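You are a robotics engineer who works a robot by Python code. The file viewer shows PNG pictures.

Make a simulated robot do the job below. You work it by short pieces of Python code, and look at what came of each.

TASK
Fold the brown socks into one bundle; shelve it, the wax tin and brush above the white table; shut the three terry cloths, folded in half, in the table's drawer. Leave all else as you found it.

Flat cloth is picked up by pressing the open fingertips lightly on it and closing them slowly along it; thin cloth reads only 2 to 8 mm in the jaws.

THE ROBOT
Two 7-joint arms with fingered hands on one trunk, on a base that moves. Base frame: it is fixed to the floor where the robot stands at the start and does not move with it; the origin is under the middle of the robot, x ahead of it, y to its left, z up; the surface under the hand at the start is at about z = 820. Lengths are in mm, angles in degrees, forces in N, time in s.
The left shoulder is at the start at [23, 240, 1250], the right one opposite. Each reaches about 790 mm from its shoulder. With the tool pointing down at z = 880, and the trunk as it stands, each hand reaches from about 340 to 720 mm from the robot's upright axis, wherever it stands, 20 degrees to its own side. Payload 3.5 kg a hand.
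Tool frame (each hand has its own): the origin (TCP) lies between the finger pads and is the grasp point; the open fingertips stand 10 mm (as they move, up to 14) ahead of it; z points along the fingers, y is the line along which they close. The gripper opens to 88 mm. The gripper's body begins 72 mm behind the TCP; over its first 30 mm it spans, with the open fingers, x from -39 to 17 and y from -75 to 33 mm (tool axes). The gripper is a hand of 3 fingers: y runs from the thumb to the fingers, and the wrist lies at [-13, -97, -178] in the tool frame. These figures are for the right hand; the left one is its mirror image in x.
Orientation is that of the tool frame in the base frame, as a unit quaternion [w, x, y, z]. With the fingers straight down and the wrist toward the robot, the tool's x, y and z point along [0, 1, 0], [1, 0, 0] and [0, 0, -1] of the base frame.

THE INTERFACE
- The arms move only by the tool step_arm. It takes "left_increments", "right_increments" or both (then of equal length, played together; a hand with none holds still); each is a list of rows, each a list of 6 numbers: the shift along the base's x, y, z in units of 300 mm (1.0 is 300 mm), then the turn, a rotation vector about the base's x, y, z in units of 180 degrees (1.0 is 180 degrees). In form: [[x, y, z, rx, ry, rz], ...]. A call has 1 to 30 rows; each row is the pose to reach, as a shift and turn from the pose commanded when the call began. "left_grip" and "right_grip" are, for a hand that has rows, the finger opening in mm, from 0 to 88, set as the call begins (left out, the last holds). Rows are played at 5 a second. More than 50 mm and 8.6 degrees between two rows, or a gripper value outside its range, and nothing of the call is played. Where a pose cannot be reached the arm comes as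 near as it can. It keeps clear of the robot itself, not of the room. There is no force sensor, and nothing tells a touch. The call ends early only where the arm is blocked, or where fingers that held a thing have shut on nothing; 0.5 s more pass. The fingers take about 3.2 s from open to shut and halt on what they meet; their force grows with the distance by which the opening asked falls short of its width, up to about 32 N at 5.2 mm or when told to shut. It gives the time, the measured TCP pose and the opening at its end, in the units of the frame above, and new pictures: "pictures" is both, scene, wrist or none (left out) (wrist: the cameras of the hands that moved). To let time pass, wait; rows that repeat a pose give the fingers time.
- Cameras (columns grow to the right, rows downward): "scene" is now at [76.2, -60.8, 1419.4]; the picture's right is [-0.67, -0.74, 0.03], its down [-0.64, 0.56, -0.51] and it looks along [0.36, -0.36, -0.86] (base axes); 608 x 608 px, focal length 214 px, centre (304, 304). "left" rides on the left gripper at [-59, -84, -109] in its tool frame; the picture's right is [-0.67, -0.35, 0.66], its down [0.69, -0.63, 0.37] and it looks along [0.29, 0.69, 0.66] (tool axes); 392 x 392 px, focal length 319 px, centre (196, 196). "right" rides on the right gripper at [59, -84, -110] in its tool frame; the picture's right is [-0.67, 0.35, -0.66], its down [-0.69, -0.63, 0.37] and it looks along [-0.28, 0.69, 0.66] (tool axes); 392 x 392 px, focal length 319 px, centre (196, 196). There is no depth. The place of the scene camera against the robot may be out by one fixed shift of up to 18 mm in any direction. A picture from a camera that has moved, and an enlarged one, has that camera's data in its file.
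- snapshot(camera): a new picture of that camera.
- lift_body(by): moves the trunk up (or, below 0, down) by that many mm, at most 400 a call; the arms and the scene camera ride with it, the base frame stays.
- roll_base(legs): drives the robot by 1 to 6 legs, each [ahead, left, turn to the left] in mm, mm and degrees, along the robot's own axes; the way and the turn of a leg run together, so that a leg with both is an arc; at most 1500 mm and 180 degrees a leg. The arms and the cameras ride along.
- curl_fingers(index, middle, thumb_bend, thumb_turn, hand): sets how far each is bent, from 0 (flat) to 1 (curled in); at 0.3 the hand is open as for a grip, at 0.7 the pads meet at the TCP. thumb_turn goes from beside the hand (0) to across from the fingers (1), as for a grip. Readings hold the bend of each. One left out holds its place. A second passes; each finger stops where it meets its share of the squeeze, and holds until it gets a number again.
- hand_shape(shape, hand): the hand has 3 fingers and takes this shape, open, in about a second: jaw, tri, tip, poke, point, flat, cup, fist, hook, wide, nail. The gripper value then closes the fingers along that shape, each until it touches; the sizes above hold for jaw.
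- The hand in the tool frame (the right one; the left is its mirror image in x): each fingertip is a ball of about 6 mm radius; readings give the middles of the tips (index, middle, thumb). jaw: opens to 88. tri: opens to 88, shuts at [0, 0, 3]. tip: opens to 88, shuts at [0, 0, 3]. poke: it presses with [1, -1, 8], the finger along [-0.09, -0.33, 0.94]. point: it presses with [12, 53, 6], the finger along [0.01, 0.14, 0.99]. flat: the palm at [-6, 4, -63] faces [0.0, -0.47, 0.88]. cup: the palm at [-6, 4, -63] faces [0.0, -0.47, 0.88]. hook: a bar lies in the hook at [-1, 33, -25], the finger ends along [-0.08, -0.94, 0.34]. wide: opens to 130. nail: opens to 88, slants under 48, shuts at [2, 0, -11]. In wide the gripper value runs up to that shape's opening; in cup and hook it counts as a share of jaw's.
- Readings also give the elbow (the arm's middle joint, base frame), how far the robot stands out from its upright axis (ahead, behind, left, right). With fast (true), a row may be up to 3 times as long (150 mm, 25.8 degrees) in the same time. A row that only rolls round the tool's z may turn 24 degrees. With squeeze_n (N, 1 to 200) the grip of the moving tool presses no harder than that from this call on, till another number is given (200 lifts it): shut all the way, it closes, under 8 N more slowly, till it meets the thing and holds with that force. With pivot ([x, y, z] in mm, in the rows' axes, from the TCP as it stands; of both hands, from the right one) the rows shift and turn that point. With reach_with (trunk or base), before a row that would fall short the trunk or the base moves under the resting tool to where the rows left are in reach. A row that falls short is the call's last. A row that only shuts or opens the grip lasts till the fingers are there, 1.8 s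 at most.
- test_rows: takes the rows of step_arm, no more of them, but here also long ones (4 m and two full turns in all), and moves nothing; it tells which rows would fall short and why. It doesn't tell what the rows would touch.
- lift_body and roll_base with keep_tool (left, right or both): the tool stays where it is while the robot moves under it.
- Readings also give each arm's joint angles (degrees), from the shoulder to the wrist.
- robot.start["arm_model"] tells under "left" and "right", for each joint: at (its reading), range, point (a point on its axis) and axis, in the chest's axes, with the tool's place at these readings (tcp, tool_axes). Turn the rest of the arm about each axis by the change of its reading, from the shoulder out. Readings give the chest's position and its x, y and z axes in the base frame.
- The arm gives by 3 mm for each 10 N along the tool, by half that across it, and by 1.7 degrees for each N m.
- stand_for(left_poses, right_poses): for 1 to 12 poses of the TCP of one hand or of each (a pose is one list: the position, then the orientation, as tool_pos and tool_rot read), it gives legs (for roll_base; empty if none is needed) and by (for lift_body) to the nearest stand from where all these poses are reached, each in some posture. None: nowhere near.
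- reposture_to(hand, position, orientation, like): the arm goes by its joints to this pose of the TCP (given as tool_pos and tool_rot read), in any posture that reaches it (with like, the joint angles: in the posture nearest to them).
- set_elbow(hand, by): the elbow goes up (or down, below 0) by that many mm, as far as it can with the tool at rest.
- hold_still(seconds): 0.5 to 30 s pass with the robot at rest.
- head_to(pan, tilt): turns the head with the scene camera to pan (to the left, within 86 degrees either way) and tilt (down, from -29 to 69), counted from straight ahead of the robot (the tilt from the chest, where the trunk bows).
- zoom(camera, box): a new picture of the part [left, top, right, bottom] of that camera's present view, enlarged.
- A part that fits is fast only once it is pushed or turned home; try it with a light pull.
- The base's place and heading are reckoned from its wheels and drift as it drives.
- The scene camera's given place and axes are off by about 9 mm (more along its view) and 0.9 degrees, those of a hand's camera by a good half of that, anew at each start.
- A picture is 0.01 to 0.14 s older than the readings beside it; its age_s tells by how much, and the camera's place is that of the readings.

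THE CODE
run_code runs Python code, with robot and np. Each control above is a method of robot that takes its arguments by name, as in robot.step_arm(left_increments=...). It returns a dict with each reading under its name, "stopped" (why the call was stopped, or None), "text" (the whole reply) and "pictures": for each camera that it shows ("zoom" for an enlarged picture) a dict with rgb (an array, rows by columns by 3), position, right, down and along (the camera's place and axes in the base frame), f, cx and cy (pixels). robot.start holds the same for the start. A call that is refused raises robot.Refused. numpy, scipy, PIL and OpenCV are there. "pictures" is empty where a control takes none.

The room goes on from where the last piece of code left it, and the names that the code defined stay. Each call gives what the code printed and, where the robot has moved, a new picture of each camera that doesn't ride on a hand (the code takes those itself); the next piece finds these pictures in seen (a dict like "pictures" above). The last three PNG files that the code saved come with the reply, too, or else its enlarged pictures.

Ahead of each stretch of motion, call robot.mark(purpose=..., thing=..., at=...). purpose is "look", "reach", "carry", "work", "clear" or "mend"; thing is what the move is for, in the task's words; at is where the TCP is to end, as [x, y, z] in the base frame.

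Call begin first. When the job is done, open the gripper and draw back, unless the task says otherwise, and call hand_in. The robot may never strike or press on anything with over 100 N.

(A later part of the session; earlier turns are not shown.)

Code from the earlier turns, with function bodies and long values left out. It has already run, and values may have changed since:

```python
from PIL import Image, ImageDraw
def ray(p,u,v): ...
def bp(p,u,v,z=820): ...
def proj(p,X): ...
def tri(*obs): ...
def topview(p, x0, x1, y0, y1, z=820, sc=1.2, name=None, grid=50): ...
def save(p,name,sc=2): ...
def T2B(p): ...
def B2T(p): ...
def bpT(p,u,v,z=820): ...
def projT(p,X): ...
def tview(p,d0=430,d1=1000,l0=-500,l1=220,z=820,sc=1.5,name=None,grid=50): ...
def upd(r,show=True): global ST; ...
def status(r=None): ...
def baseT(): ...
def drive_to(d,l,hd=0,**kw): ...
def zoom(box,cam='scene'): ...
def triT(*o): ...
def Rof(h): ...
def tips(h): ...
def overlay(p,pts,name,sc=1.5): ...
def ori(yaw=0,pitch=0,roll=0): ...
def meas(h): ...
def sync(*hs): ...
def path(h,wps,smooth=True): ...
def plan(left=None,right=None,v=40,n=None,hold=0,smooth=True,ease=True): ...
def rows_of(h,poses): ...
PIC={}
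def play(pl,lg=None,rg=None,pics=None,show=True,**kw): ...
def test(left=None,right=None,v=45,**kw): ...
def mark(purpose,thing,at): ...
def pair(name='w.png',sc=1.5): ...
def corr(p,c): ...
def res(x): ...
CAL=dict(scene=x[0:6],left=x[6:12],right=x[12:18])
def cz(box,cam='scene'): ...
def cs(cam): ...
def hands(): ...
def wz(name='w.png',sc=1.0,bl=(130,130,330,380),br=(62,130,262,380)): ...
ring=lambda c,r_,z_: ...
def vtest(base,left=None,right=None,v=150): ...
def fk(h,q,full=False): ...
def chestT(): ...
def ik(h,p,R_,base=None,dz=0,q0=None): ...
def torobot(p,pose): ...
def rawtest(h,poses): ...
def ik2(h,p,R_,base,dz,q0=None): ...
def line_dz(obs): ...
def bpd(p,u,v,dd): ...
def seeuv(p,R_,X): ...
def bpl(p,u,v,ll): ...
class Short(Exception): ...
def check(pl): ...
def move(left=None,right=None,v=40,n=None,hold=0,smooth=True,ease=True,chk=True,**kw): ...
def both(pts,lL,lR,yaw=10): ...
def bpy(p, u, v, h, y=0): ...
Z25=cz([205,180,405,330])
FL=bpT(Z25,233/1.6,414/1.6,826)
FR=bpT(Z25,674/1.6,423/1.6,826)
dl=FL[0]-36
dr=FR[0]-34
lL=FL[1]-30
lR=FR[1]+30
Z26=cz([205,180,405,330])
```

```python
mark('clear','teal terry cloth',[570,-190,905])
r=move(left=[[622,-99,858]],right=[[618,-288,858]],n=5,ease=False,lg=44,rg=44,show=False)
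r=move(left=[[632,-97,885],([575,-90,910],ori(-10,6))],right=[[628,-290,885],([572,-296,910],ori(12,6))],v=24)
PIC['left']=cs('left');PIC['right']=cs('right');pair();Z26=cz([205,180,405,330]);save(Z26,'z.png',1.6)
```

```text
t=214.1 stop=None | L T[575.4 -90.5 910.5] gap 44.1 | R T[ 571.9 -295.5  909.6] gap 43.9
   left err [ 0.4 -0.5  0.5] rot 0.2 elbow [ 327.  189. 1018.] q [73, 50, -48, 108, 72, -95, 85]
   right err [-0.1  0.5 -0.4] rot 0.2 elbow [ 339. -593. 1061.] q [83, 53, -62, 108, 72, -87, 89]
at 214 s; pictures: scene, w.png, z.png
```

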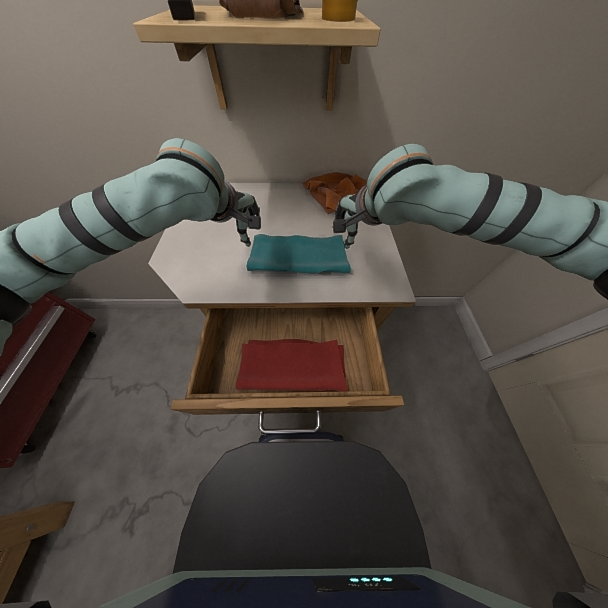

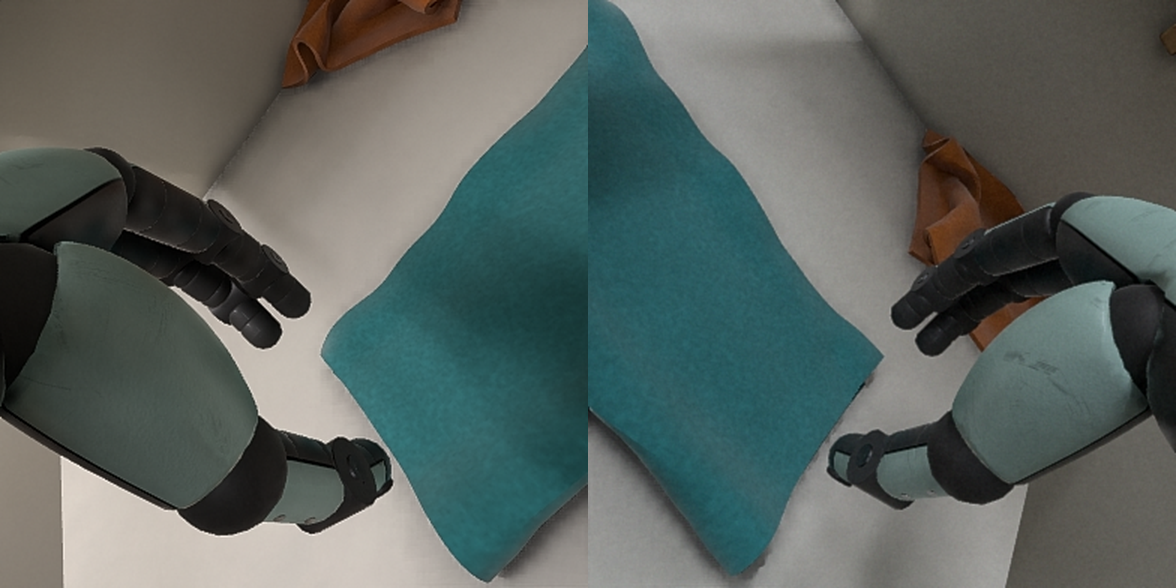

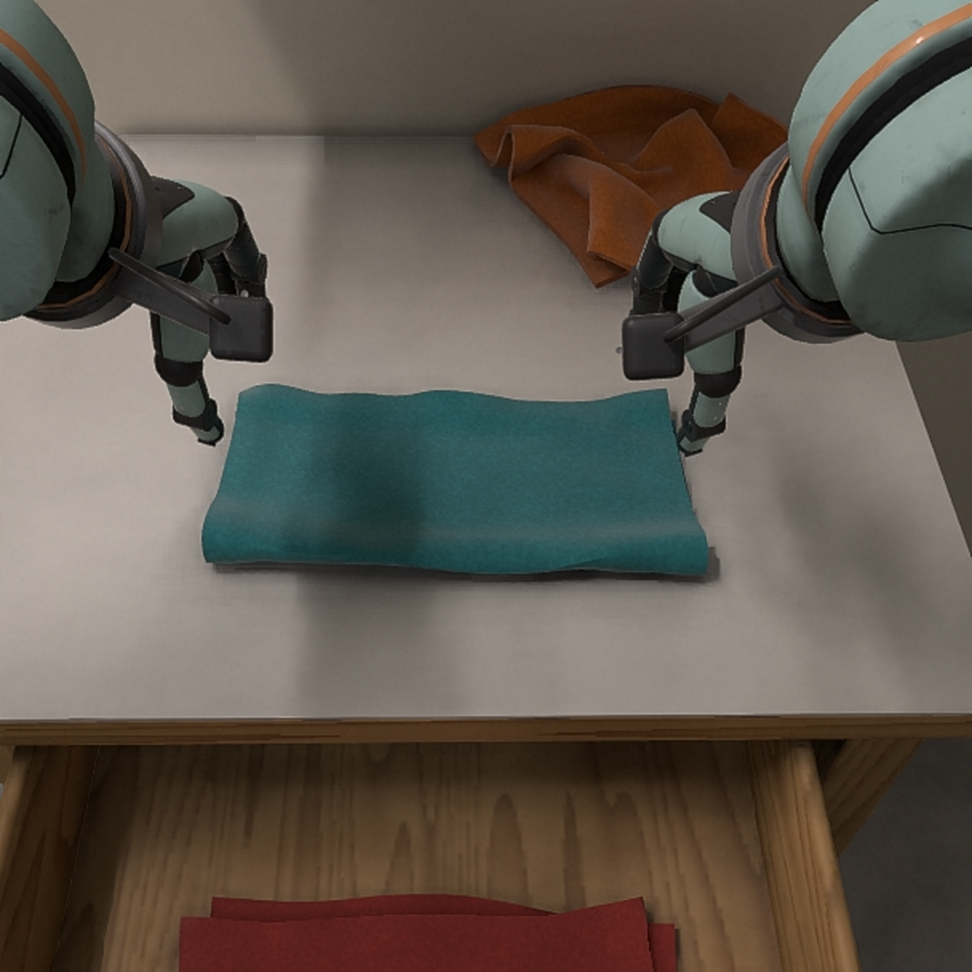

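```python
print('fold',[bpT(Z26,u/1.6,v/1.6,828).round() for u,v in [(204,560),(270,562),(470,571),(640,571),(707,574)]],'far',[bpT(Z26,u/1.6,v/1.6,831).round() for u,v in [(240,391),(450,391),(666,389)]])
print('red in drawer',[bpT(Z26,u/1.6,v/1.6,714).round() for u,v in [(181,918),(642,898),(675,925)]])
W=both([(545,870,8),(545,832),(500,915),(405,905,16),(385,870),(418,848,26),(412,834,26),(390,812,23),(362,782,15),(340,750,0)],-99,-272,8)
for base in [baseT()[:2],(-70,-190),(-110,-185)]: vtest(base,v=40,**W)
```

```text
fold [array([538., -68., 828.]), array([ 537., -102.,  828.]), array([ 531., -204.,  828.]), array([ 532., -290.,  828.]), array([ 530., -324.,  828.])] far [array([662., -72., 831.]), array([ 663., -191.,  831.]), array([ 665., -315.,  831.])]
red in drawer [array([390., -52., 714.]), array([ 402., -296.,  714.]), array([ 387., -312.,  714.])]
(np.float64(-20.19393385440194), np.float64(-204.94951826116608)) left hand would fall short: row 8, 9, 10, 11, 12, 13, 14, 15 (row 8: joint 4 at its end (1 is at the shoulder); short by 9.0 mm and 0.0 degrees; another posture of the arm reaches the last pose; with reach_with the robot looks for a place from which the rows are in reach)
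right hand would fall short: row 9 (row 9: joint 4 at its end (1 is at the shoulder); short by 22.0 mm and 2.0 degrees; another posture of the arm reaches the last pose; with reach_with the robot looks for a place from which the rows are in reach)
(-70, -190) every row is in reach
(-110, -185) every row is in reach
at 214 s; pictures: scene
```

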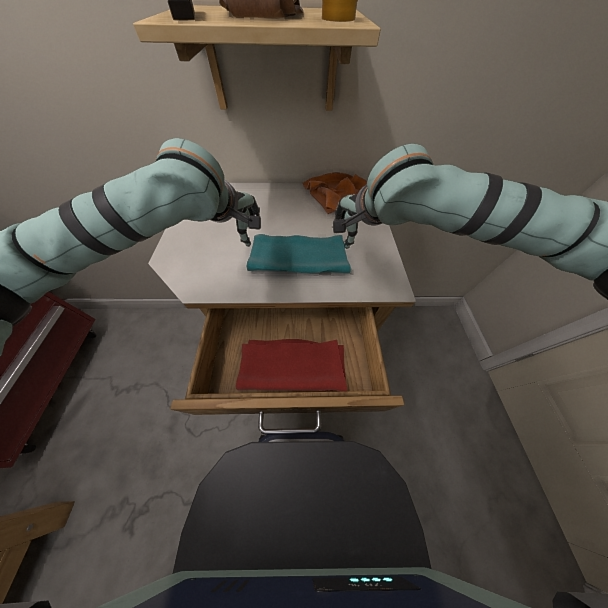

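```python
mark('reach','teal terry cloth',[554,-195,868])
r=drive_to(-105,-192);sync()
r=move(left=[([556,-108,868],ori(-8,8))],right=[([551,-282,868],ori(6,8))],v=26,lg=50,rg=50)
L10=cs('left');R10=cs('right')
ims=[]
for h,p in (('left',L10),('right',R10)):
    T_=tips(h).copy();T_[:,2]=828;overlay(p,T_,'w_%s.png'%h,1.5)
```

```text
t=215.8 stop=None | L T[489.2 -75.6 909.6] gap 44.1 | R T[ 486.9 -280.8  908.9] gap 43.9
base T [-107.5 -193.     0.1]
t=217.1 stop=None | L T[ 556.1 -108.   868.1] gap 48.3 | R T[ 550.8 -282.6  868.2] gap 48.7
   left err [0.1 0.  0.1] rot 0.3 elbow [261. 147. 995.] q [75, 38, -52, 88, 60, -84, 77]
   right err [-0.2 -0.6  0.2] rot 0.1 elbow [ 267. -545. 1034.] q [81, 45, -64, 91, 62, -80, 86]
at 217 s; pictures: scene, w_left.png, w_right.png
```

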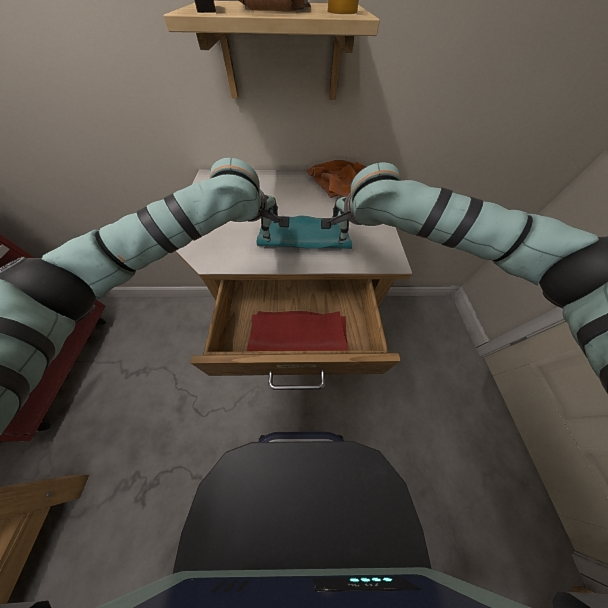

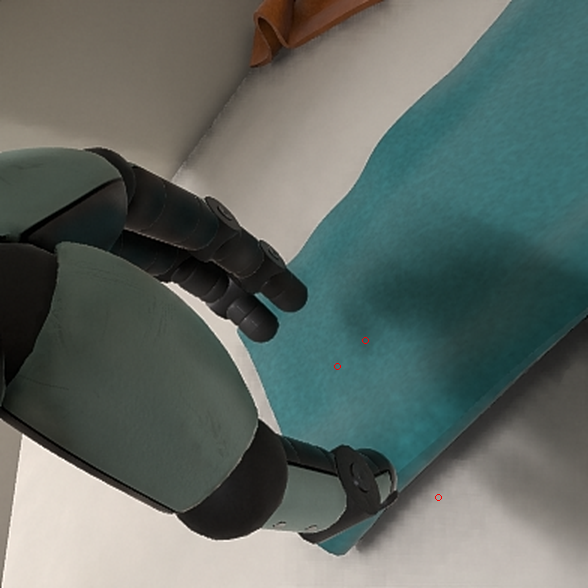

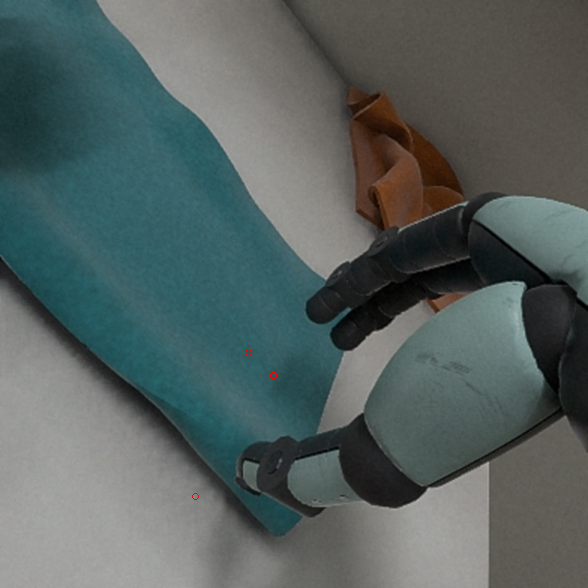

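```python
r=move(left=[[560,-108,850],[560,-108,832]],right=[[555,-282,850],[555,-282,832]],v=12)
r=move(left=[[560,-108,832]],right=[[555,-282,832]],n=1,lg=0,rg=0,squeeze_n=18)
hands();PIC['left']=cs('left');PIC['right']=cs('right');pair();save(cz([235,185,375,275]),'z.png',1.5)
```

```text
t=218.4 stop=None | L T[ 559.  -107.6  834.3] gap 48.1 | R T[ 553.8 -281.9  834.5] gap 48.3
   left err [-1.   0.4  2.3] rot 0.3 elbow [256. 142. 979.] q [72, 37, -53, 85, 55, -79, 76]
   right err [-1.2  0.1  2.5] rot 0.3 elbow [ 265. -540. 1014.] q [78, 42, -64, 88, 57, -76, 85]
t=221.3 stop=None | L T[ 559.4 -108.5  834.5] gap 2.7 | R T[ 554.4 -280.3  835.1] gap 0.0
   left err [-0.6 -0.5  2.5] rot 0.3 elbow [256. 142. 978.] q [72, 37, -53, 85, 54, -79, 76]
   right err [-0.6  1.7  3.1] rot 0.3 elbow [ 265. -540. 1014.] q [78, 42, -64, 88, 57, -76, 85]
left bend [0.68, 0.69, 0.64, 1.0] tips [[-6.1, 5.2, 3.7], [10.2, 7.5, 3.3], [1.0, -13.1, 2.7]] tipz [831.6 832.3 830. ]
right bend [0.69, 0.71, 0.68, 1.0] tips [[5.1, 2.5, 2.7], [-11.2, 1.0, 3.9], [0.0, -13.2, 2.9]] tipz [832.8 831.4 830.3]
at 221 s; pictures: scene, w.png, z.png
```

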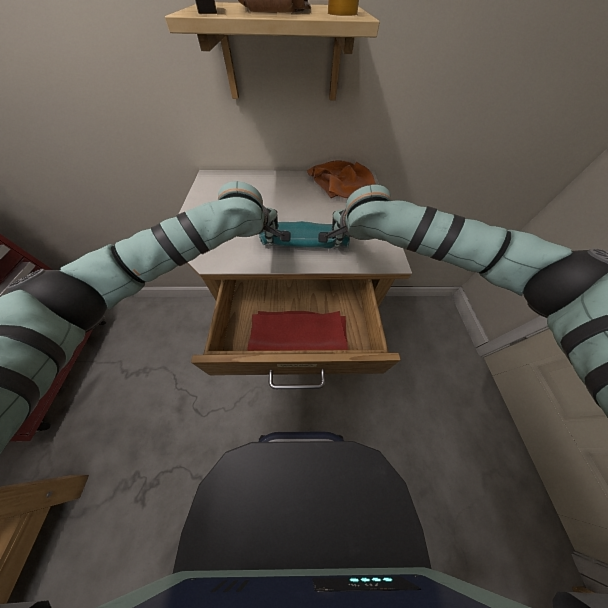

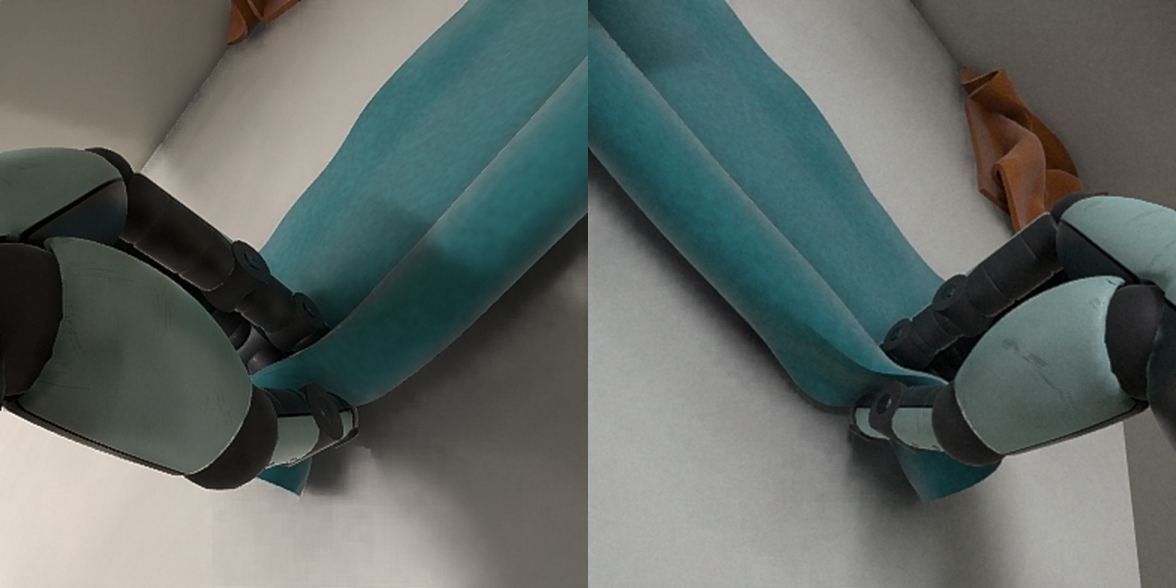

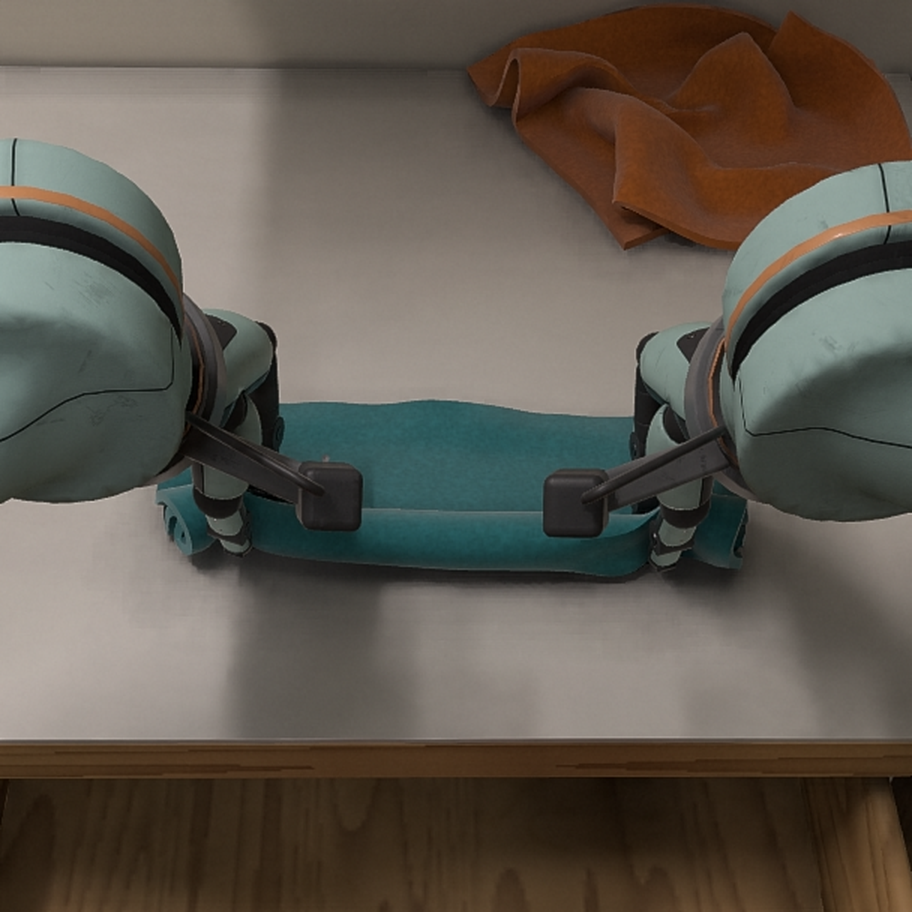

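```python
mark('carry','teal terry cloth',[420,-180,836])
r=move(left=[[550,-106,865],[490,-100,915],([410,-94,908],ori(-7,20)),[392,-94,875],([420,-94,836],ori(-7,27))],right=[[545,-280,865],[488,-274,915],([410,-268,908],ori(7,20)),[392,-268,875],([420,-268,836],ori(7,27))],v=25)
PIC['left']=cs('left');PIC['right']=cs('right');pair();Z18=cz([200,220,410,390]);save(Z18,'z.png',1.5)
```

```text
t=224.4 stop=None | L T[418.9 -94.  836.4] gap 0.4 | R T[ 419.6 -268.2  836.7] gap 0.0
   left err [-1.1 -0.   0.4] rot 0.3 elbow [192. 219. 942.] q [56, 49, -61, 127, 27, -96, 108]
   right err [-0.4 -0.2  0.7] rot 0.3 elbow [ 230. -585.  984.] q [69, 49, -74, 126, 32, -100, 121]
at 225 s; pictures: scene, w.png, z.png
```

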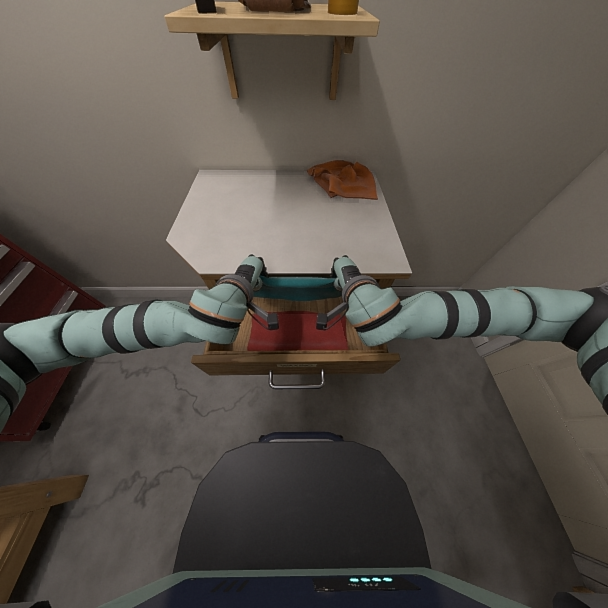

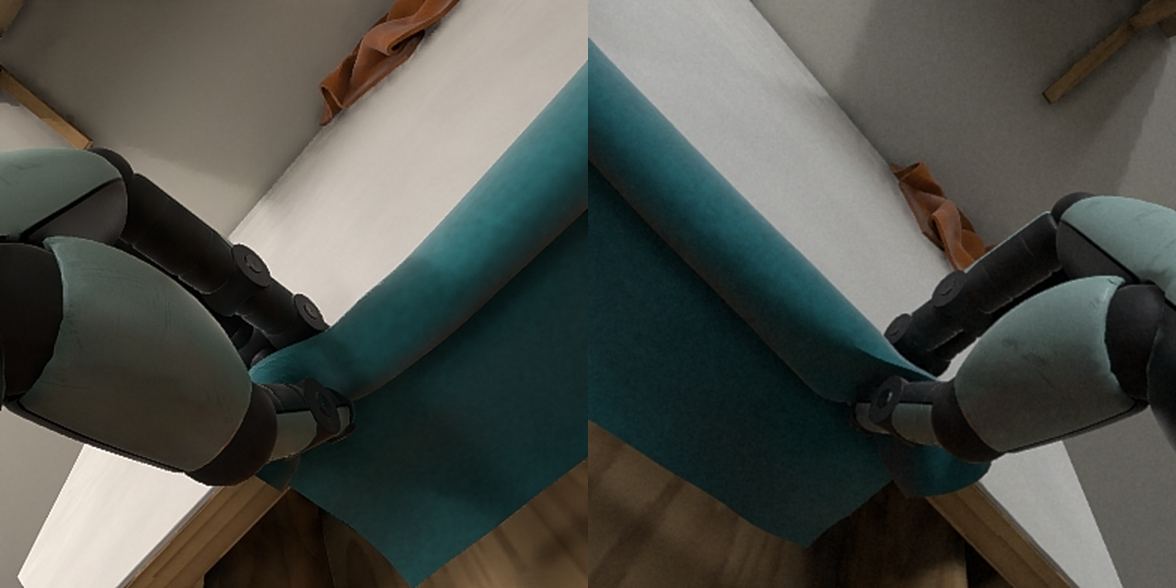

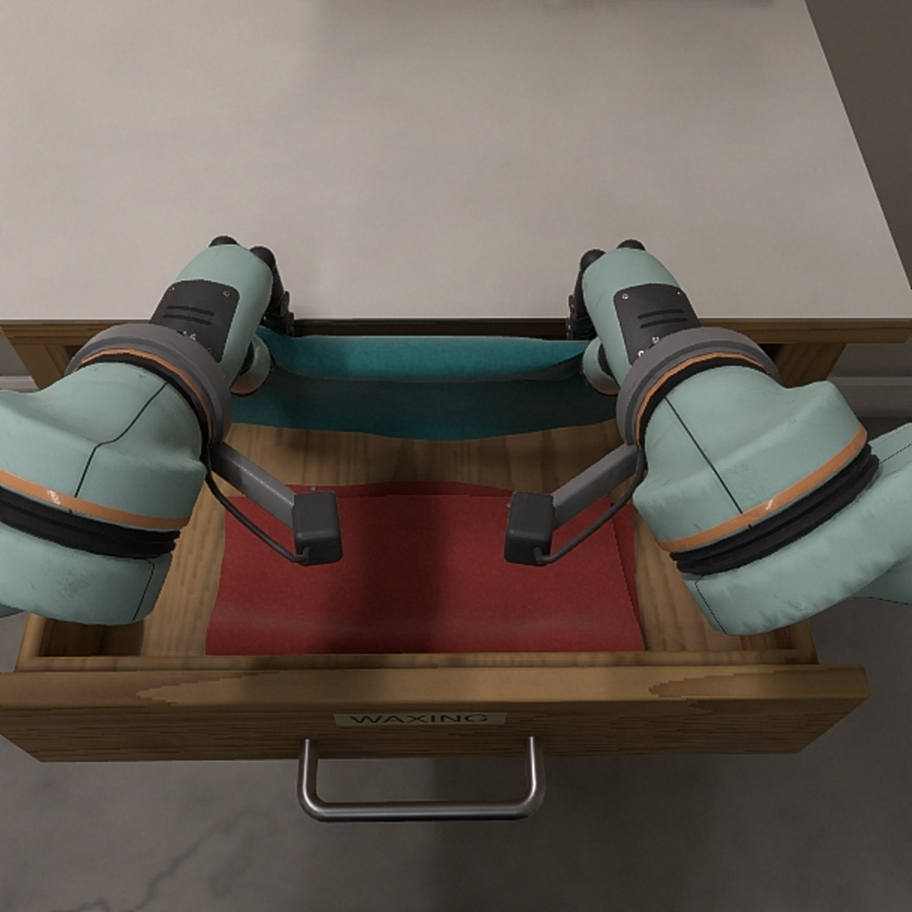

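```python
print(baseT()); hands()
p=cs('scene'); save(p,'s.png',2)
```

```text
(np.float64(-107.20275416549818), np.float64(-193.14675637797228), np.float64(0.10000000000000142))
left bend [0.66, 0.68, 0.65, 1.0] tips [[-5.8, 5.4, 5.2], [9.7, 7.0, 3.5], [1.3, -12.0, 2.4]] tipz [834.2 836.5 828.8]
right bend [0.69, 0.71, 0.67, 1.0] tips [[6.0, 2.7, 4.4], [-6.0, 1.2, 4.0], [0.7, -12.0, 3.0]] tipz [834.  833.7 828.6]
at 226 s; pictures: s.png
```

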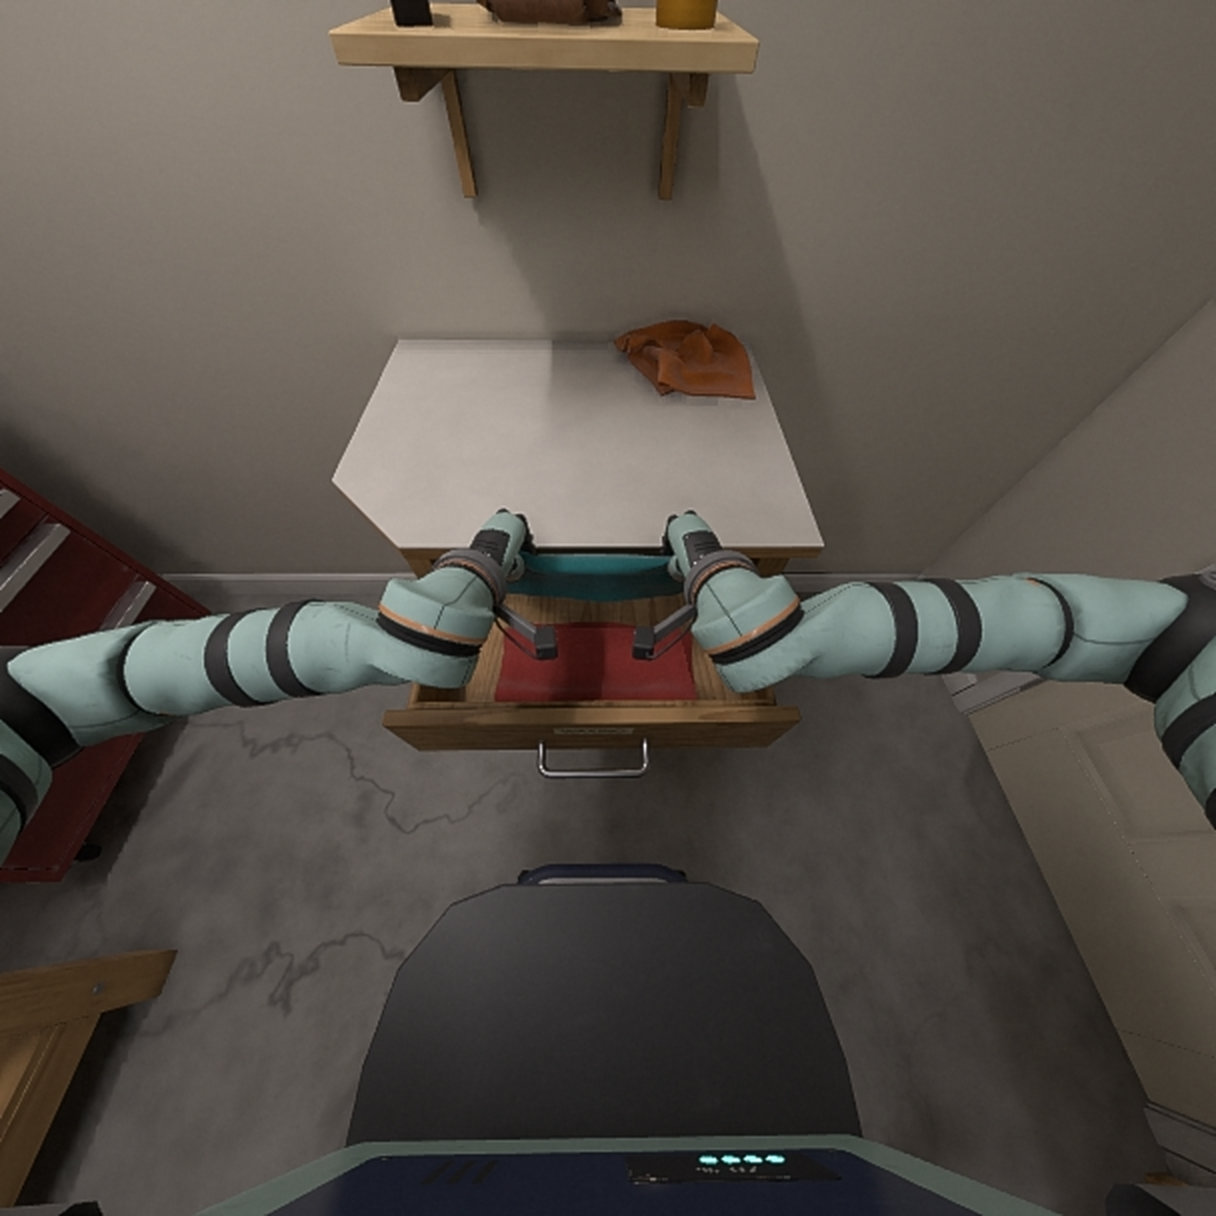

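```python
PIC['left']=robot.snapshot(camera='left')['pictures']['left'];PIC['right']=robot.snapshot(camera='right')['pictures']['right']
pair()
z=cz([220,240,380,400]); save(z,'z.png',1.5)
```

```text
at 226 s; pictures: w.png, z.png
```

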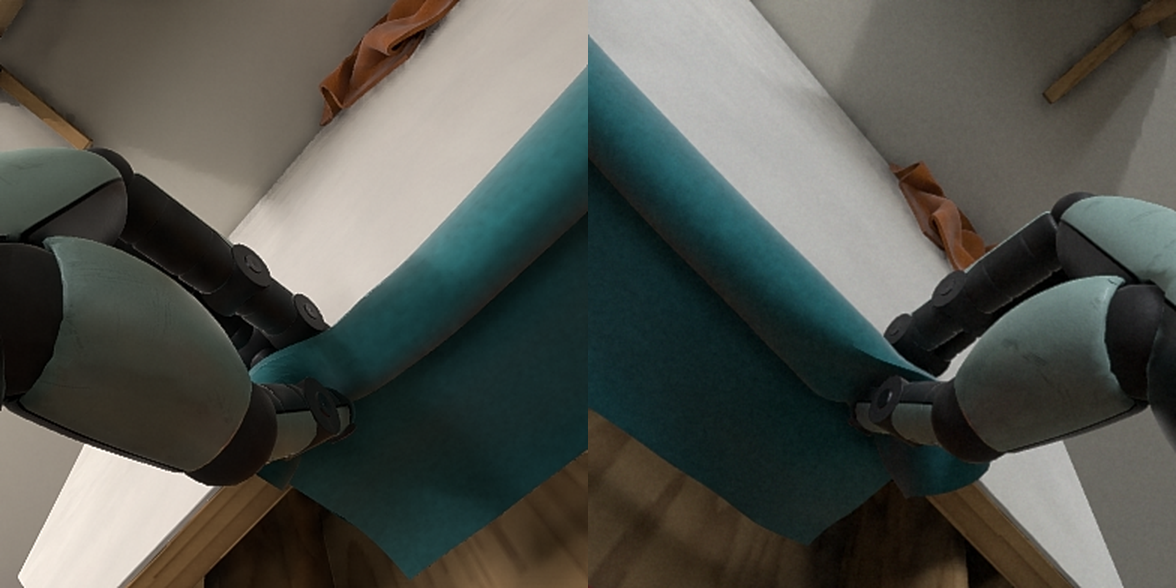

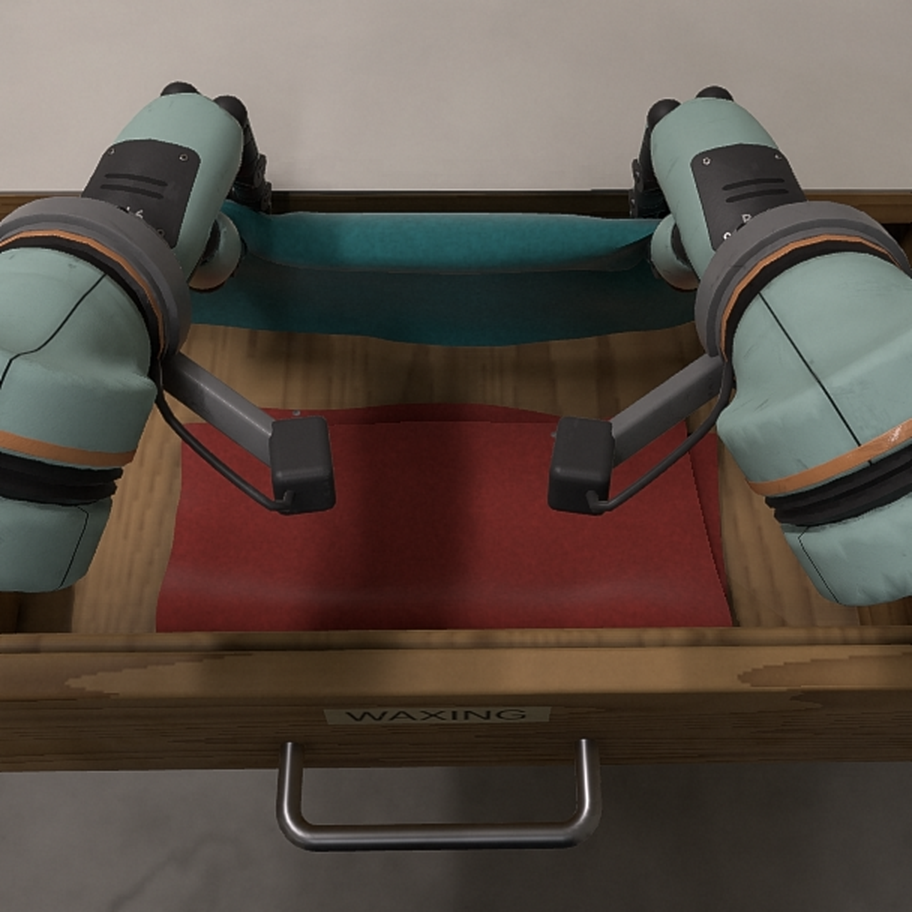

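```python
mark('carry','teal terry cloth',[338,-181,740])
r=move(**both([(414,820,26),(394,800,23),(368,774,15),(350,754,7),(338,740,0)],-94,-268,7),v=15,pics='wrist')
pair()
z=cz([220,240,380,400]); save(z,'z.png',1.5)
```

```text
t=228.8 stop=None | L T[337.8 -94.5 740.8] gap 0.0 | R T[ 337.9 -267.4  740.6] gap 0.0
   left err [-0.2 -0.5  0.8] rot 0.1 elbow [179. 210. 914.] q [51, 45, -62, 125, 50, -103, 107]
   right err [-0.1  0.6  0.6] rot 0.4 elbow [ 223. -576.  957.] q [64, 46, -76, 124, 52, -100, 119]
at 229 s; pictures: scene, w.png, z.png
```

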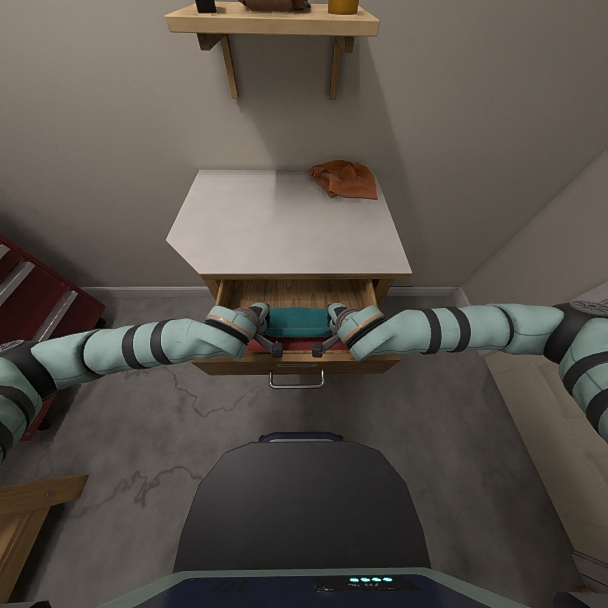

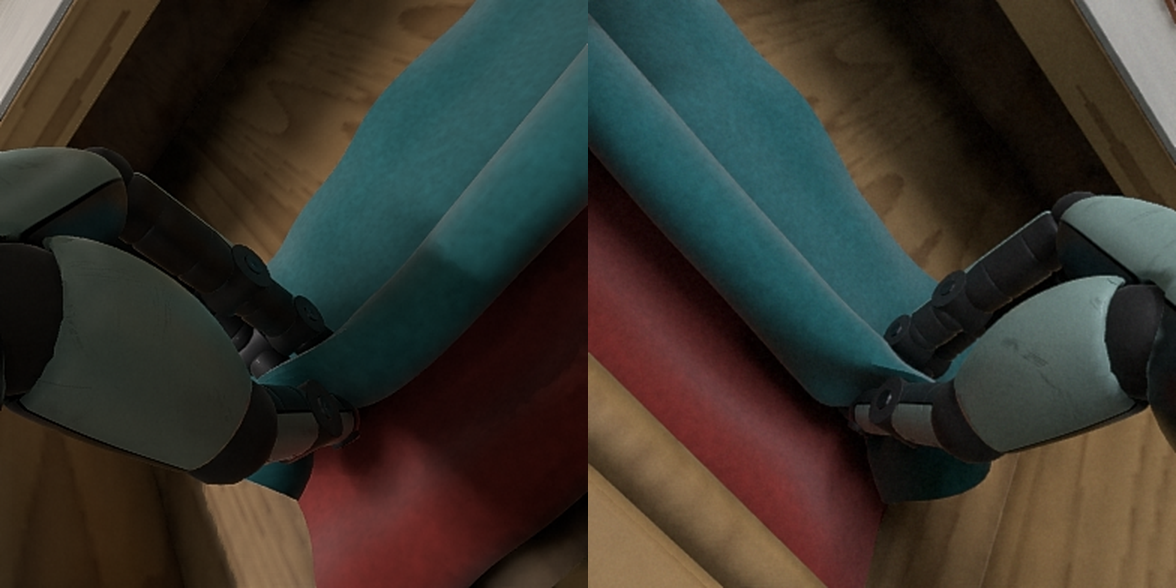

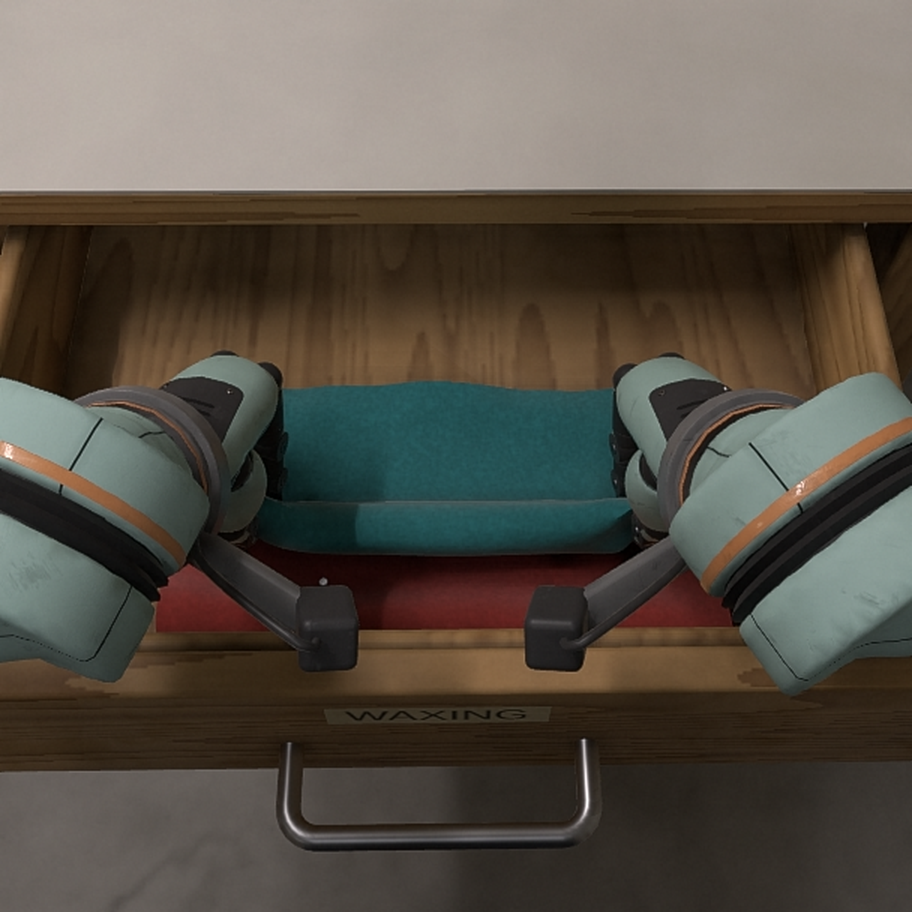

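```python
z=cz([262,292,338,345]); save(z,'z.png',1.5)
print(z['rgb'].shape)
p=cz([220,240,380,400])
for u,v in [(290,388),(430,381),(600,390),(430,502),(430,555)]:
    print(bpT(p,u/1.5,v/1.5,714).round(), bpT(p,u/1.5,v/1.5,745).round())
zl=cz([130,0,392,220],'left'); zr=cz([0,0,262,220],'right')
W=Image.new('RGB',(1200,520)); W.paste(Image.fromarray(zl['rgb']).resize((600,504)),(0,0)); W.paste(Image.fromarray(zr['rgb']).resize((600,504)),(600,0)); W.save('w.png')
```

```text
(608, 608, 3)
[ 410. -102.  714.] [ 392. -108.  745.]
[ 415. -171.  714.] [ 396. -173.  745.]
[ 410. -256.  714.] [ 392. -252.  745.]
[ 349. -173.  714.] [ 334. -174.  745.]
[ 322. -174.  714.] [ 308. -175.  745.]
at 229 s; pictures: z.png, w.png
```

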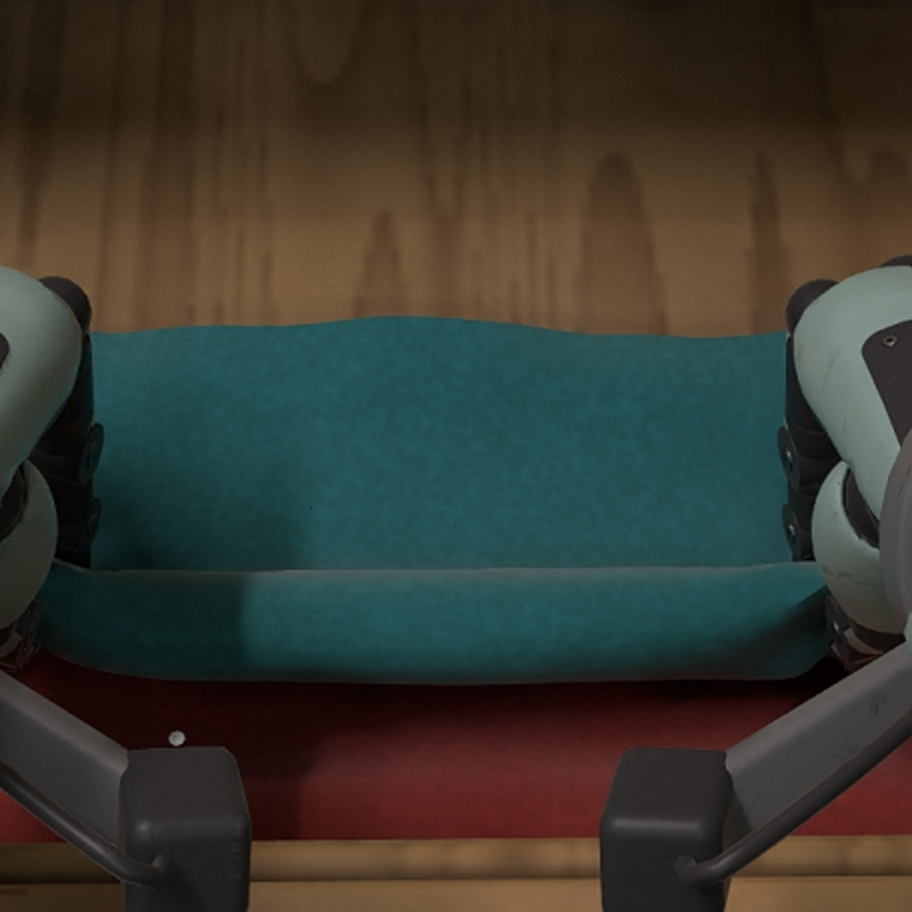

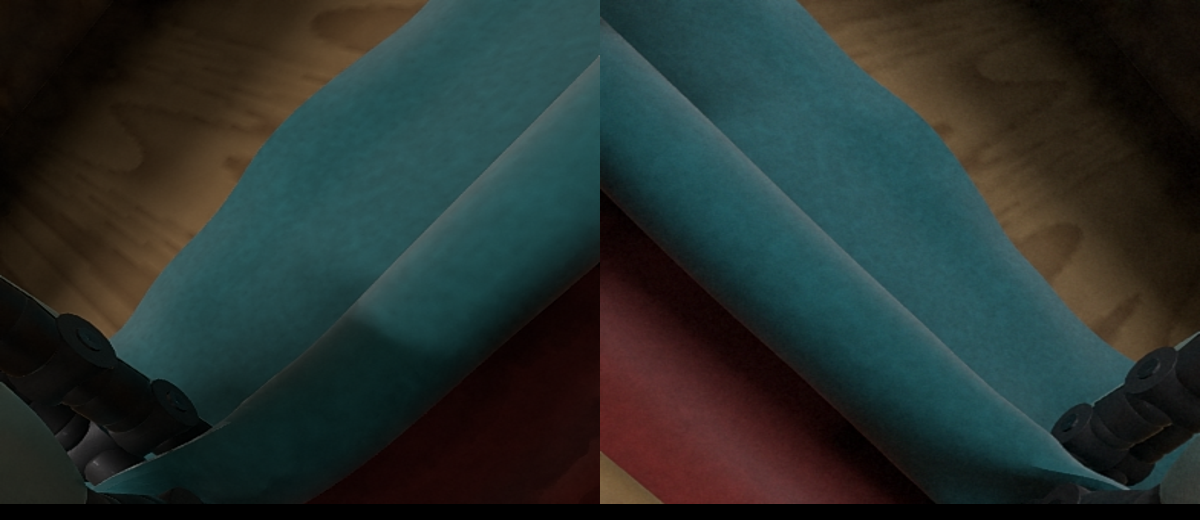

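```python
mark('clear','teal terry cloth',[440,-180,915])
r=move(**both([(338,745)],-94,-268,7),n=4,ease=False,lg=50,rg=50)
r=move(**both([(339,790),(348,835)],-94,-268,7),v=25,pics='wrist')
pair()
z=cz([240,270,360,370]); save(z,'z.png',1.5)
```

```text
t=229.9 stop=None | L T[337.3 -93.8 745.2] gap 51.9 | R T[ 337.7 -268.3  745.8] gap 50.6
   left err [-0.7  0.2  0.2] rot 0.2 elbow [179. 211. 915.] q [51, 46, -62, 126, 51, -104, 108]
   right err [-0.3 -0.3  0.8] rot 0.4 elbow [ 224. -577.  960.] q [65, 46, -76, 125, 53, -101, 119]
t=231.5 stop=None | L T[347.3 -94.3 835.7] gap 51.7 | R T[ 347.8 -268.5  835.8] gap 50.8
   left err [-0.7 -0.3  0.7] rot 0.2 elbow [213. 210. 963.] q [62, 48, -55, 132, 72, -117, 114]
   right err [-0.2 -0.5  0.8] rot 0.4 elbow [ 245. -580. 1017.] q [75, 50, -69, 131, 72, -109, 122]
at 231 s; pictures: scene, w.png, z.png
```

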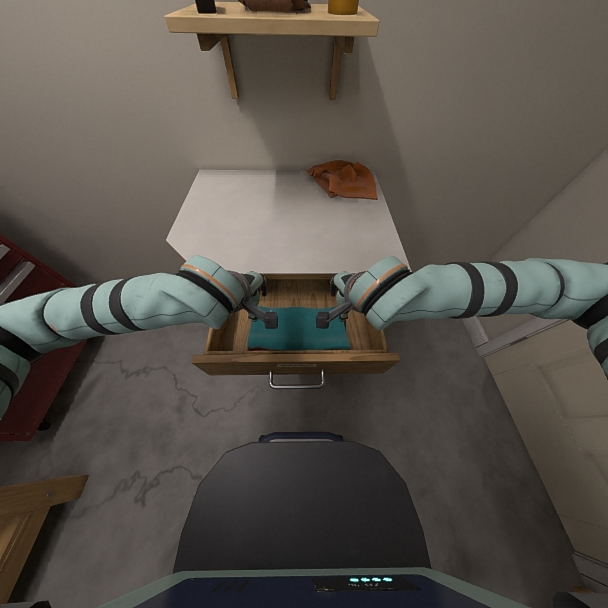

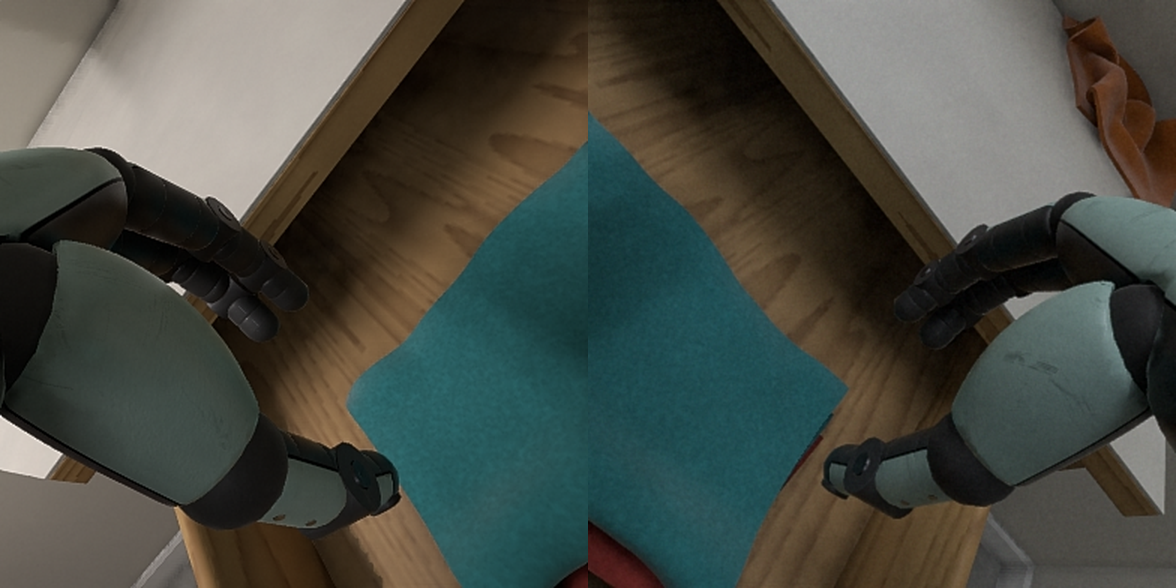

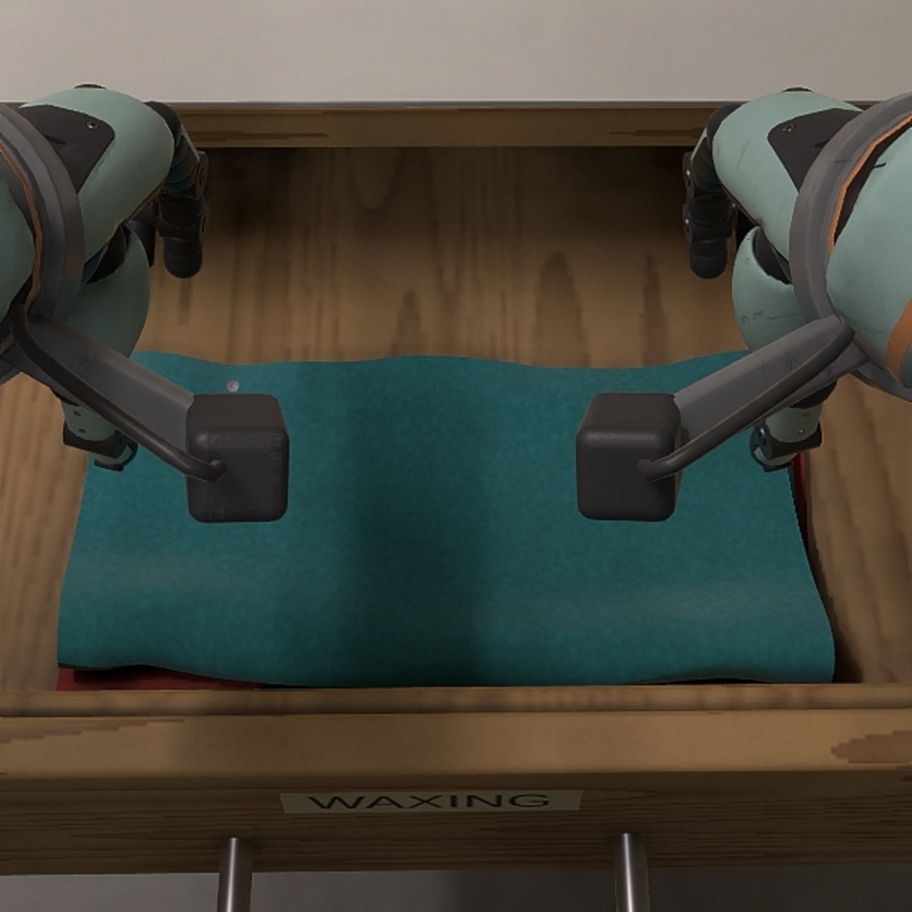

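```python
pz=cz([240,270,360,370])
pl_=corr(PIC['left'],CAL['left']);pr_=corr(PIC['right'],CAL['right'])
zr=cz([90,230,230,392],'right'); zl=cz([200,230,392,392],'left')
W=Image.new('RGB',(1200,600)); W.paste(Image.fromarray(zl['rgb']).resize((600,600)),(0,0)); W.paste(Image.fromarray(zr['rgb']).resize((600,600)),(600,0)); W.save('w.png')
for zz in (715,730,745,760):
    print(zz,[bpT(pz,u/1.5,v/1.5,zz).round() for u,v in [(58,660),(835,672),(430,685),(430,355)]])
o=cz([295,145,395,215]); save(o,'z.png',1.5)
o2=cz([290,0,392,150],'right'); save(o2,'z2.png',1.5)
```

```text
715 [array([295., -53., 715.]), array([ 292., -312.,  715.]), array([ 287., -178.,  715.]), array([ 415., -175.,  715.])]
730 [array([289., -57., 730.]), array([ 287., -309.,  730.]), array([ 281., -178.,  730.]), array([ 406., -175.,  730.])]
745 [array([283., -62., 745.]), array([ 281., -305.,  745.]), array([ 276., -178.,  745.]), array([ 397., -176.,  745.])]
760 [array([278., -66., 760.]), array([ 275., -302.,  760.]), array([ 271., -179.,  760.]), array([ 387., -176.,  760.])]
at 231 s; pictures: w.png, z.png, z2.png
```

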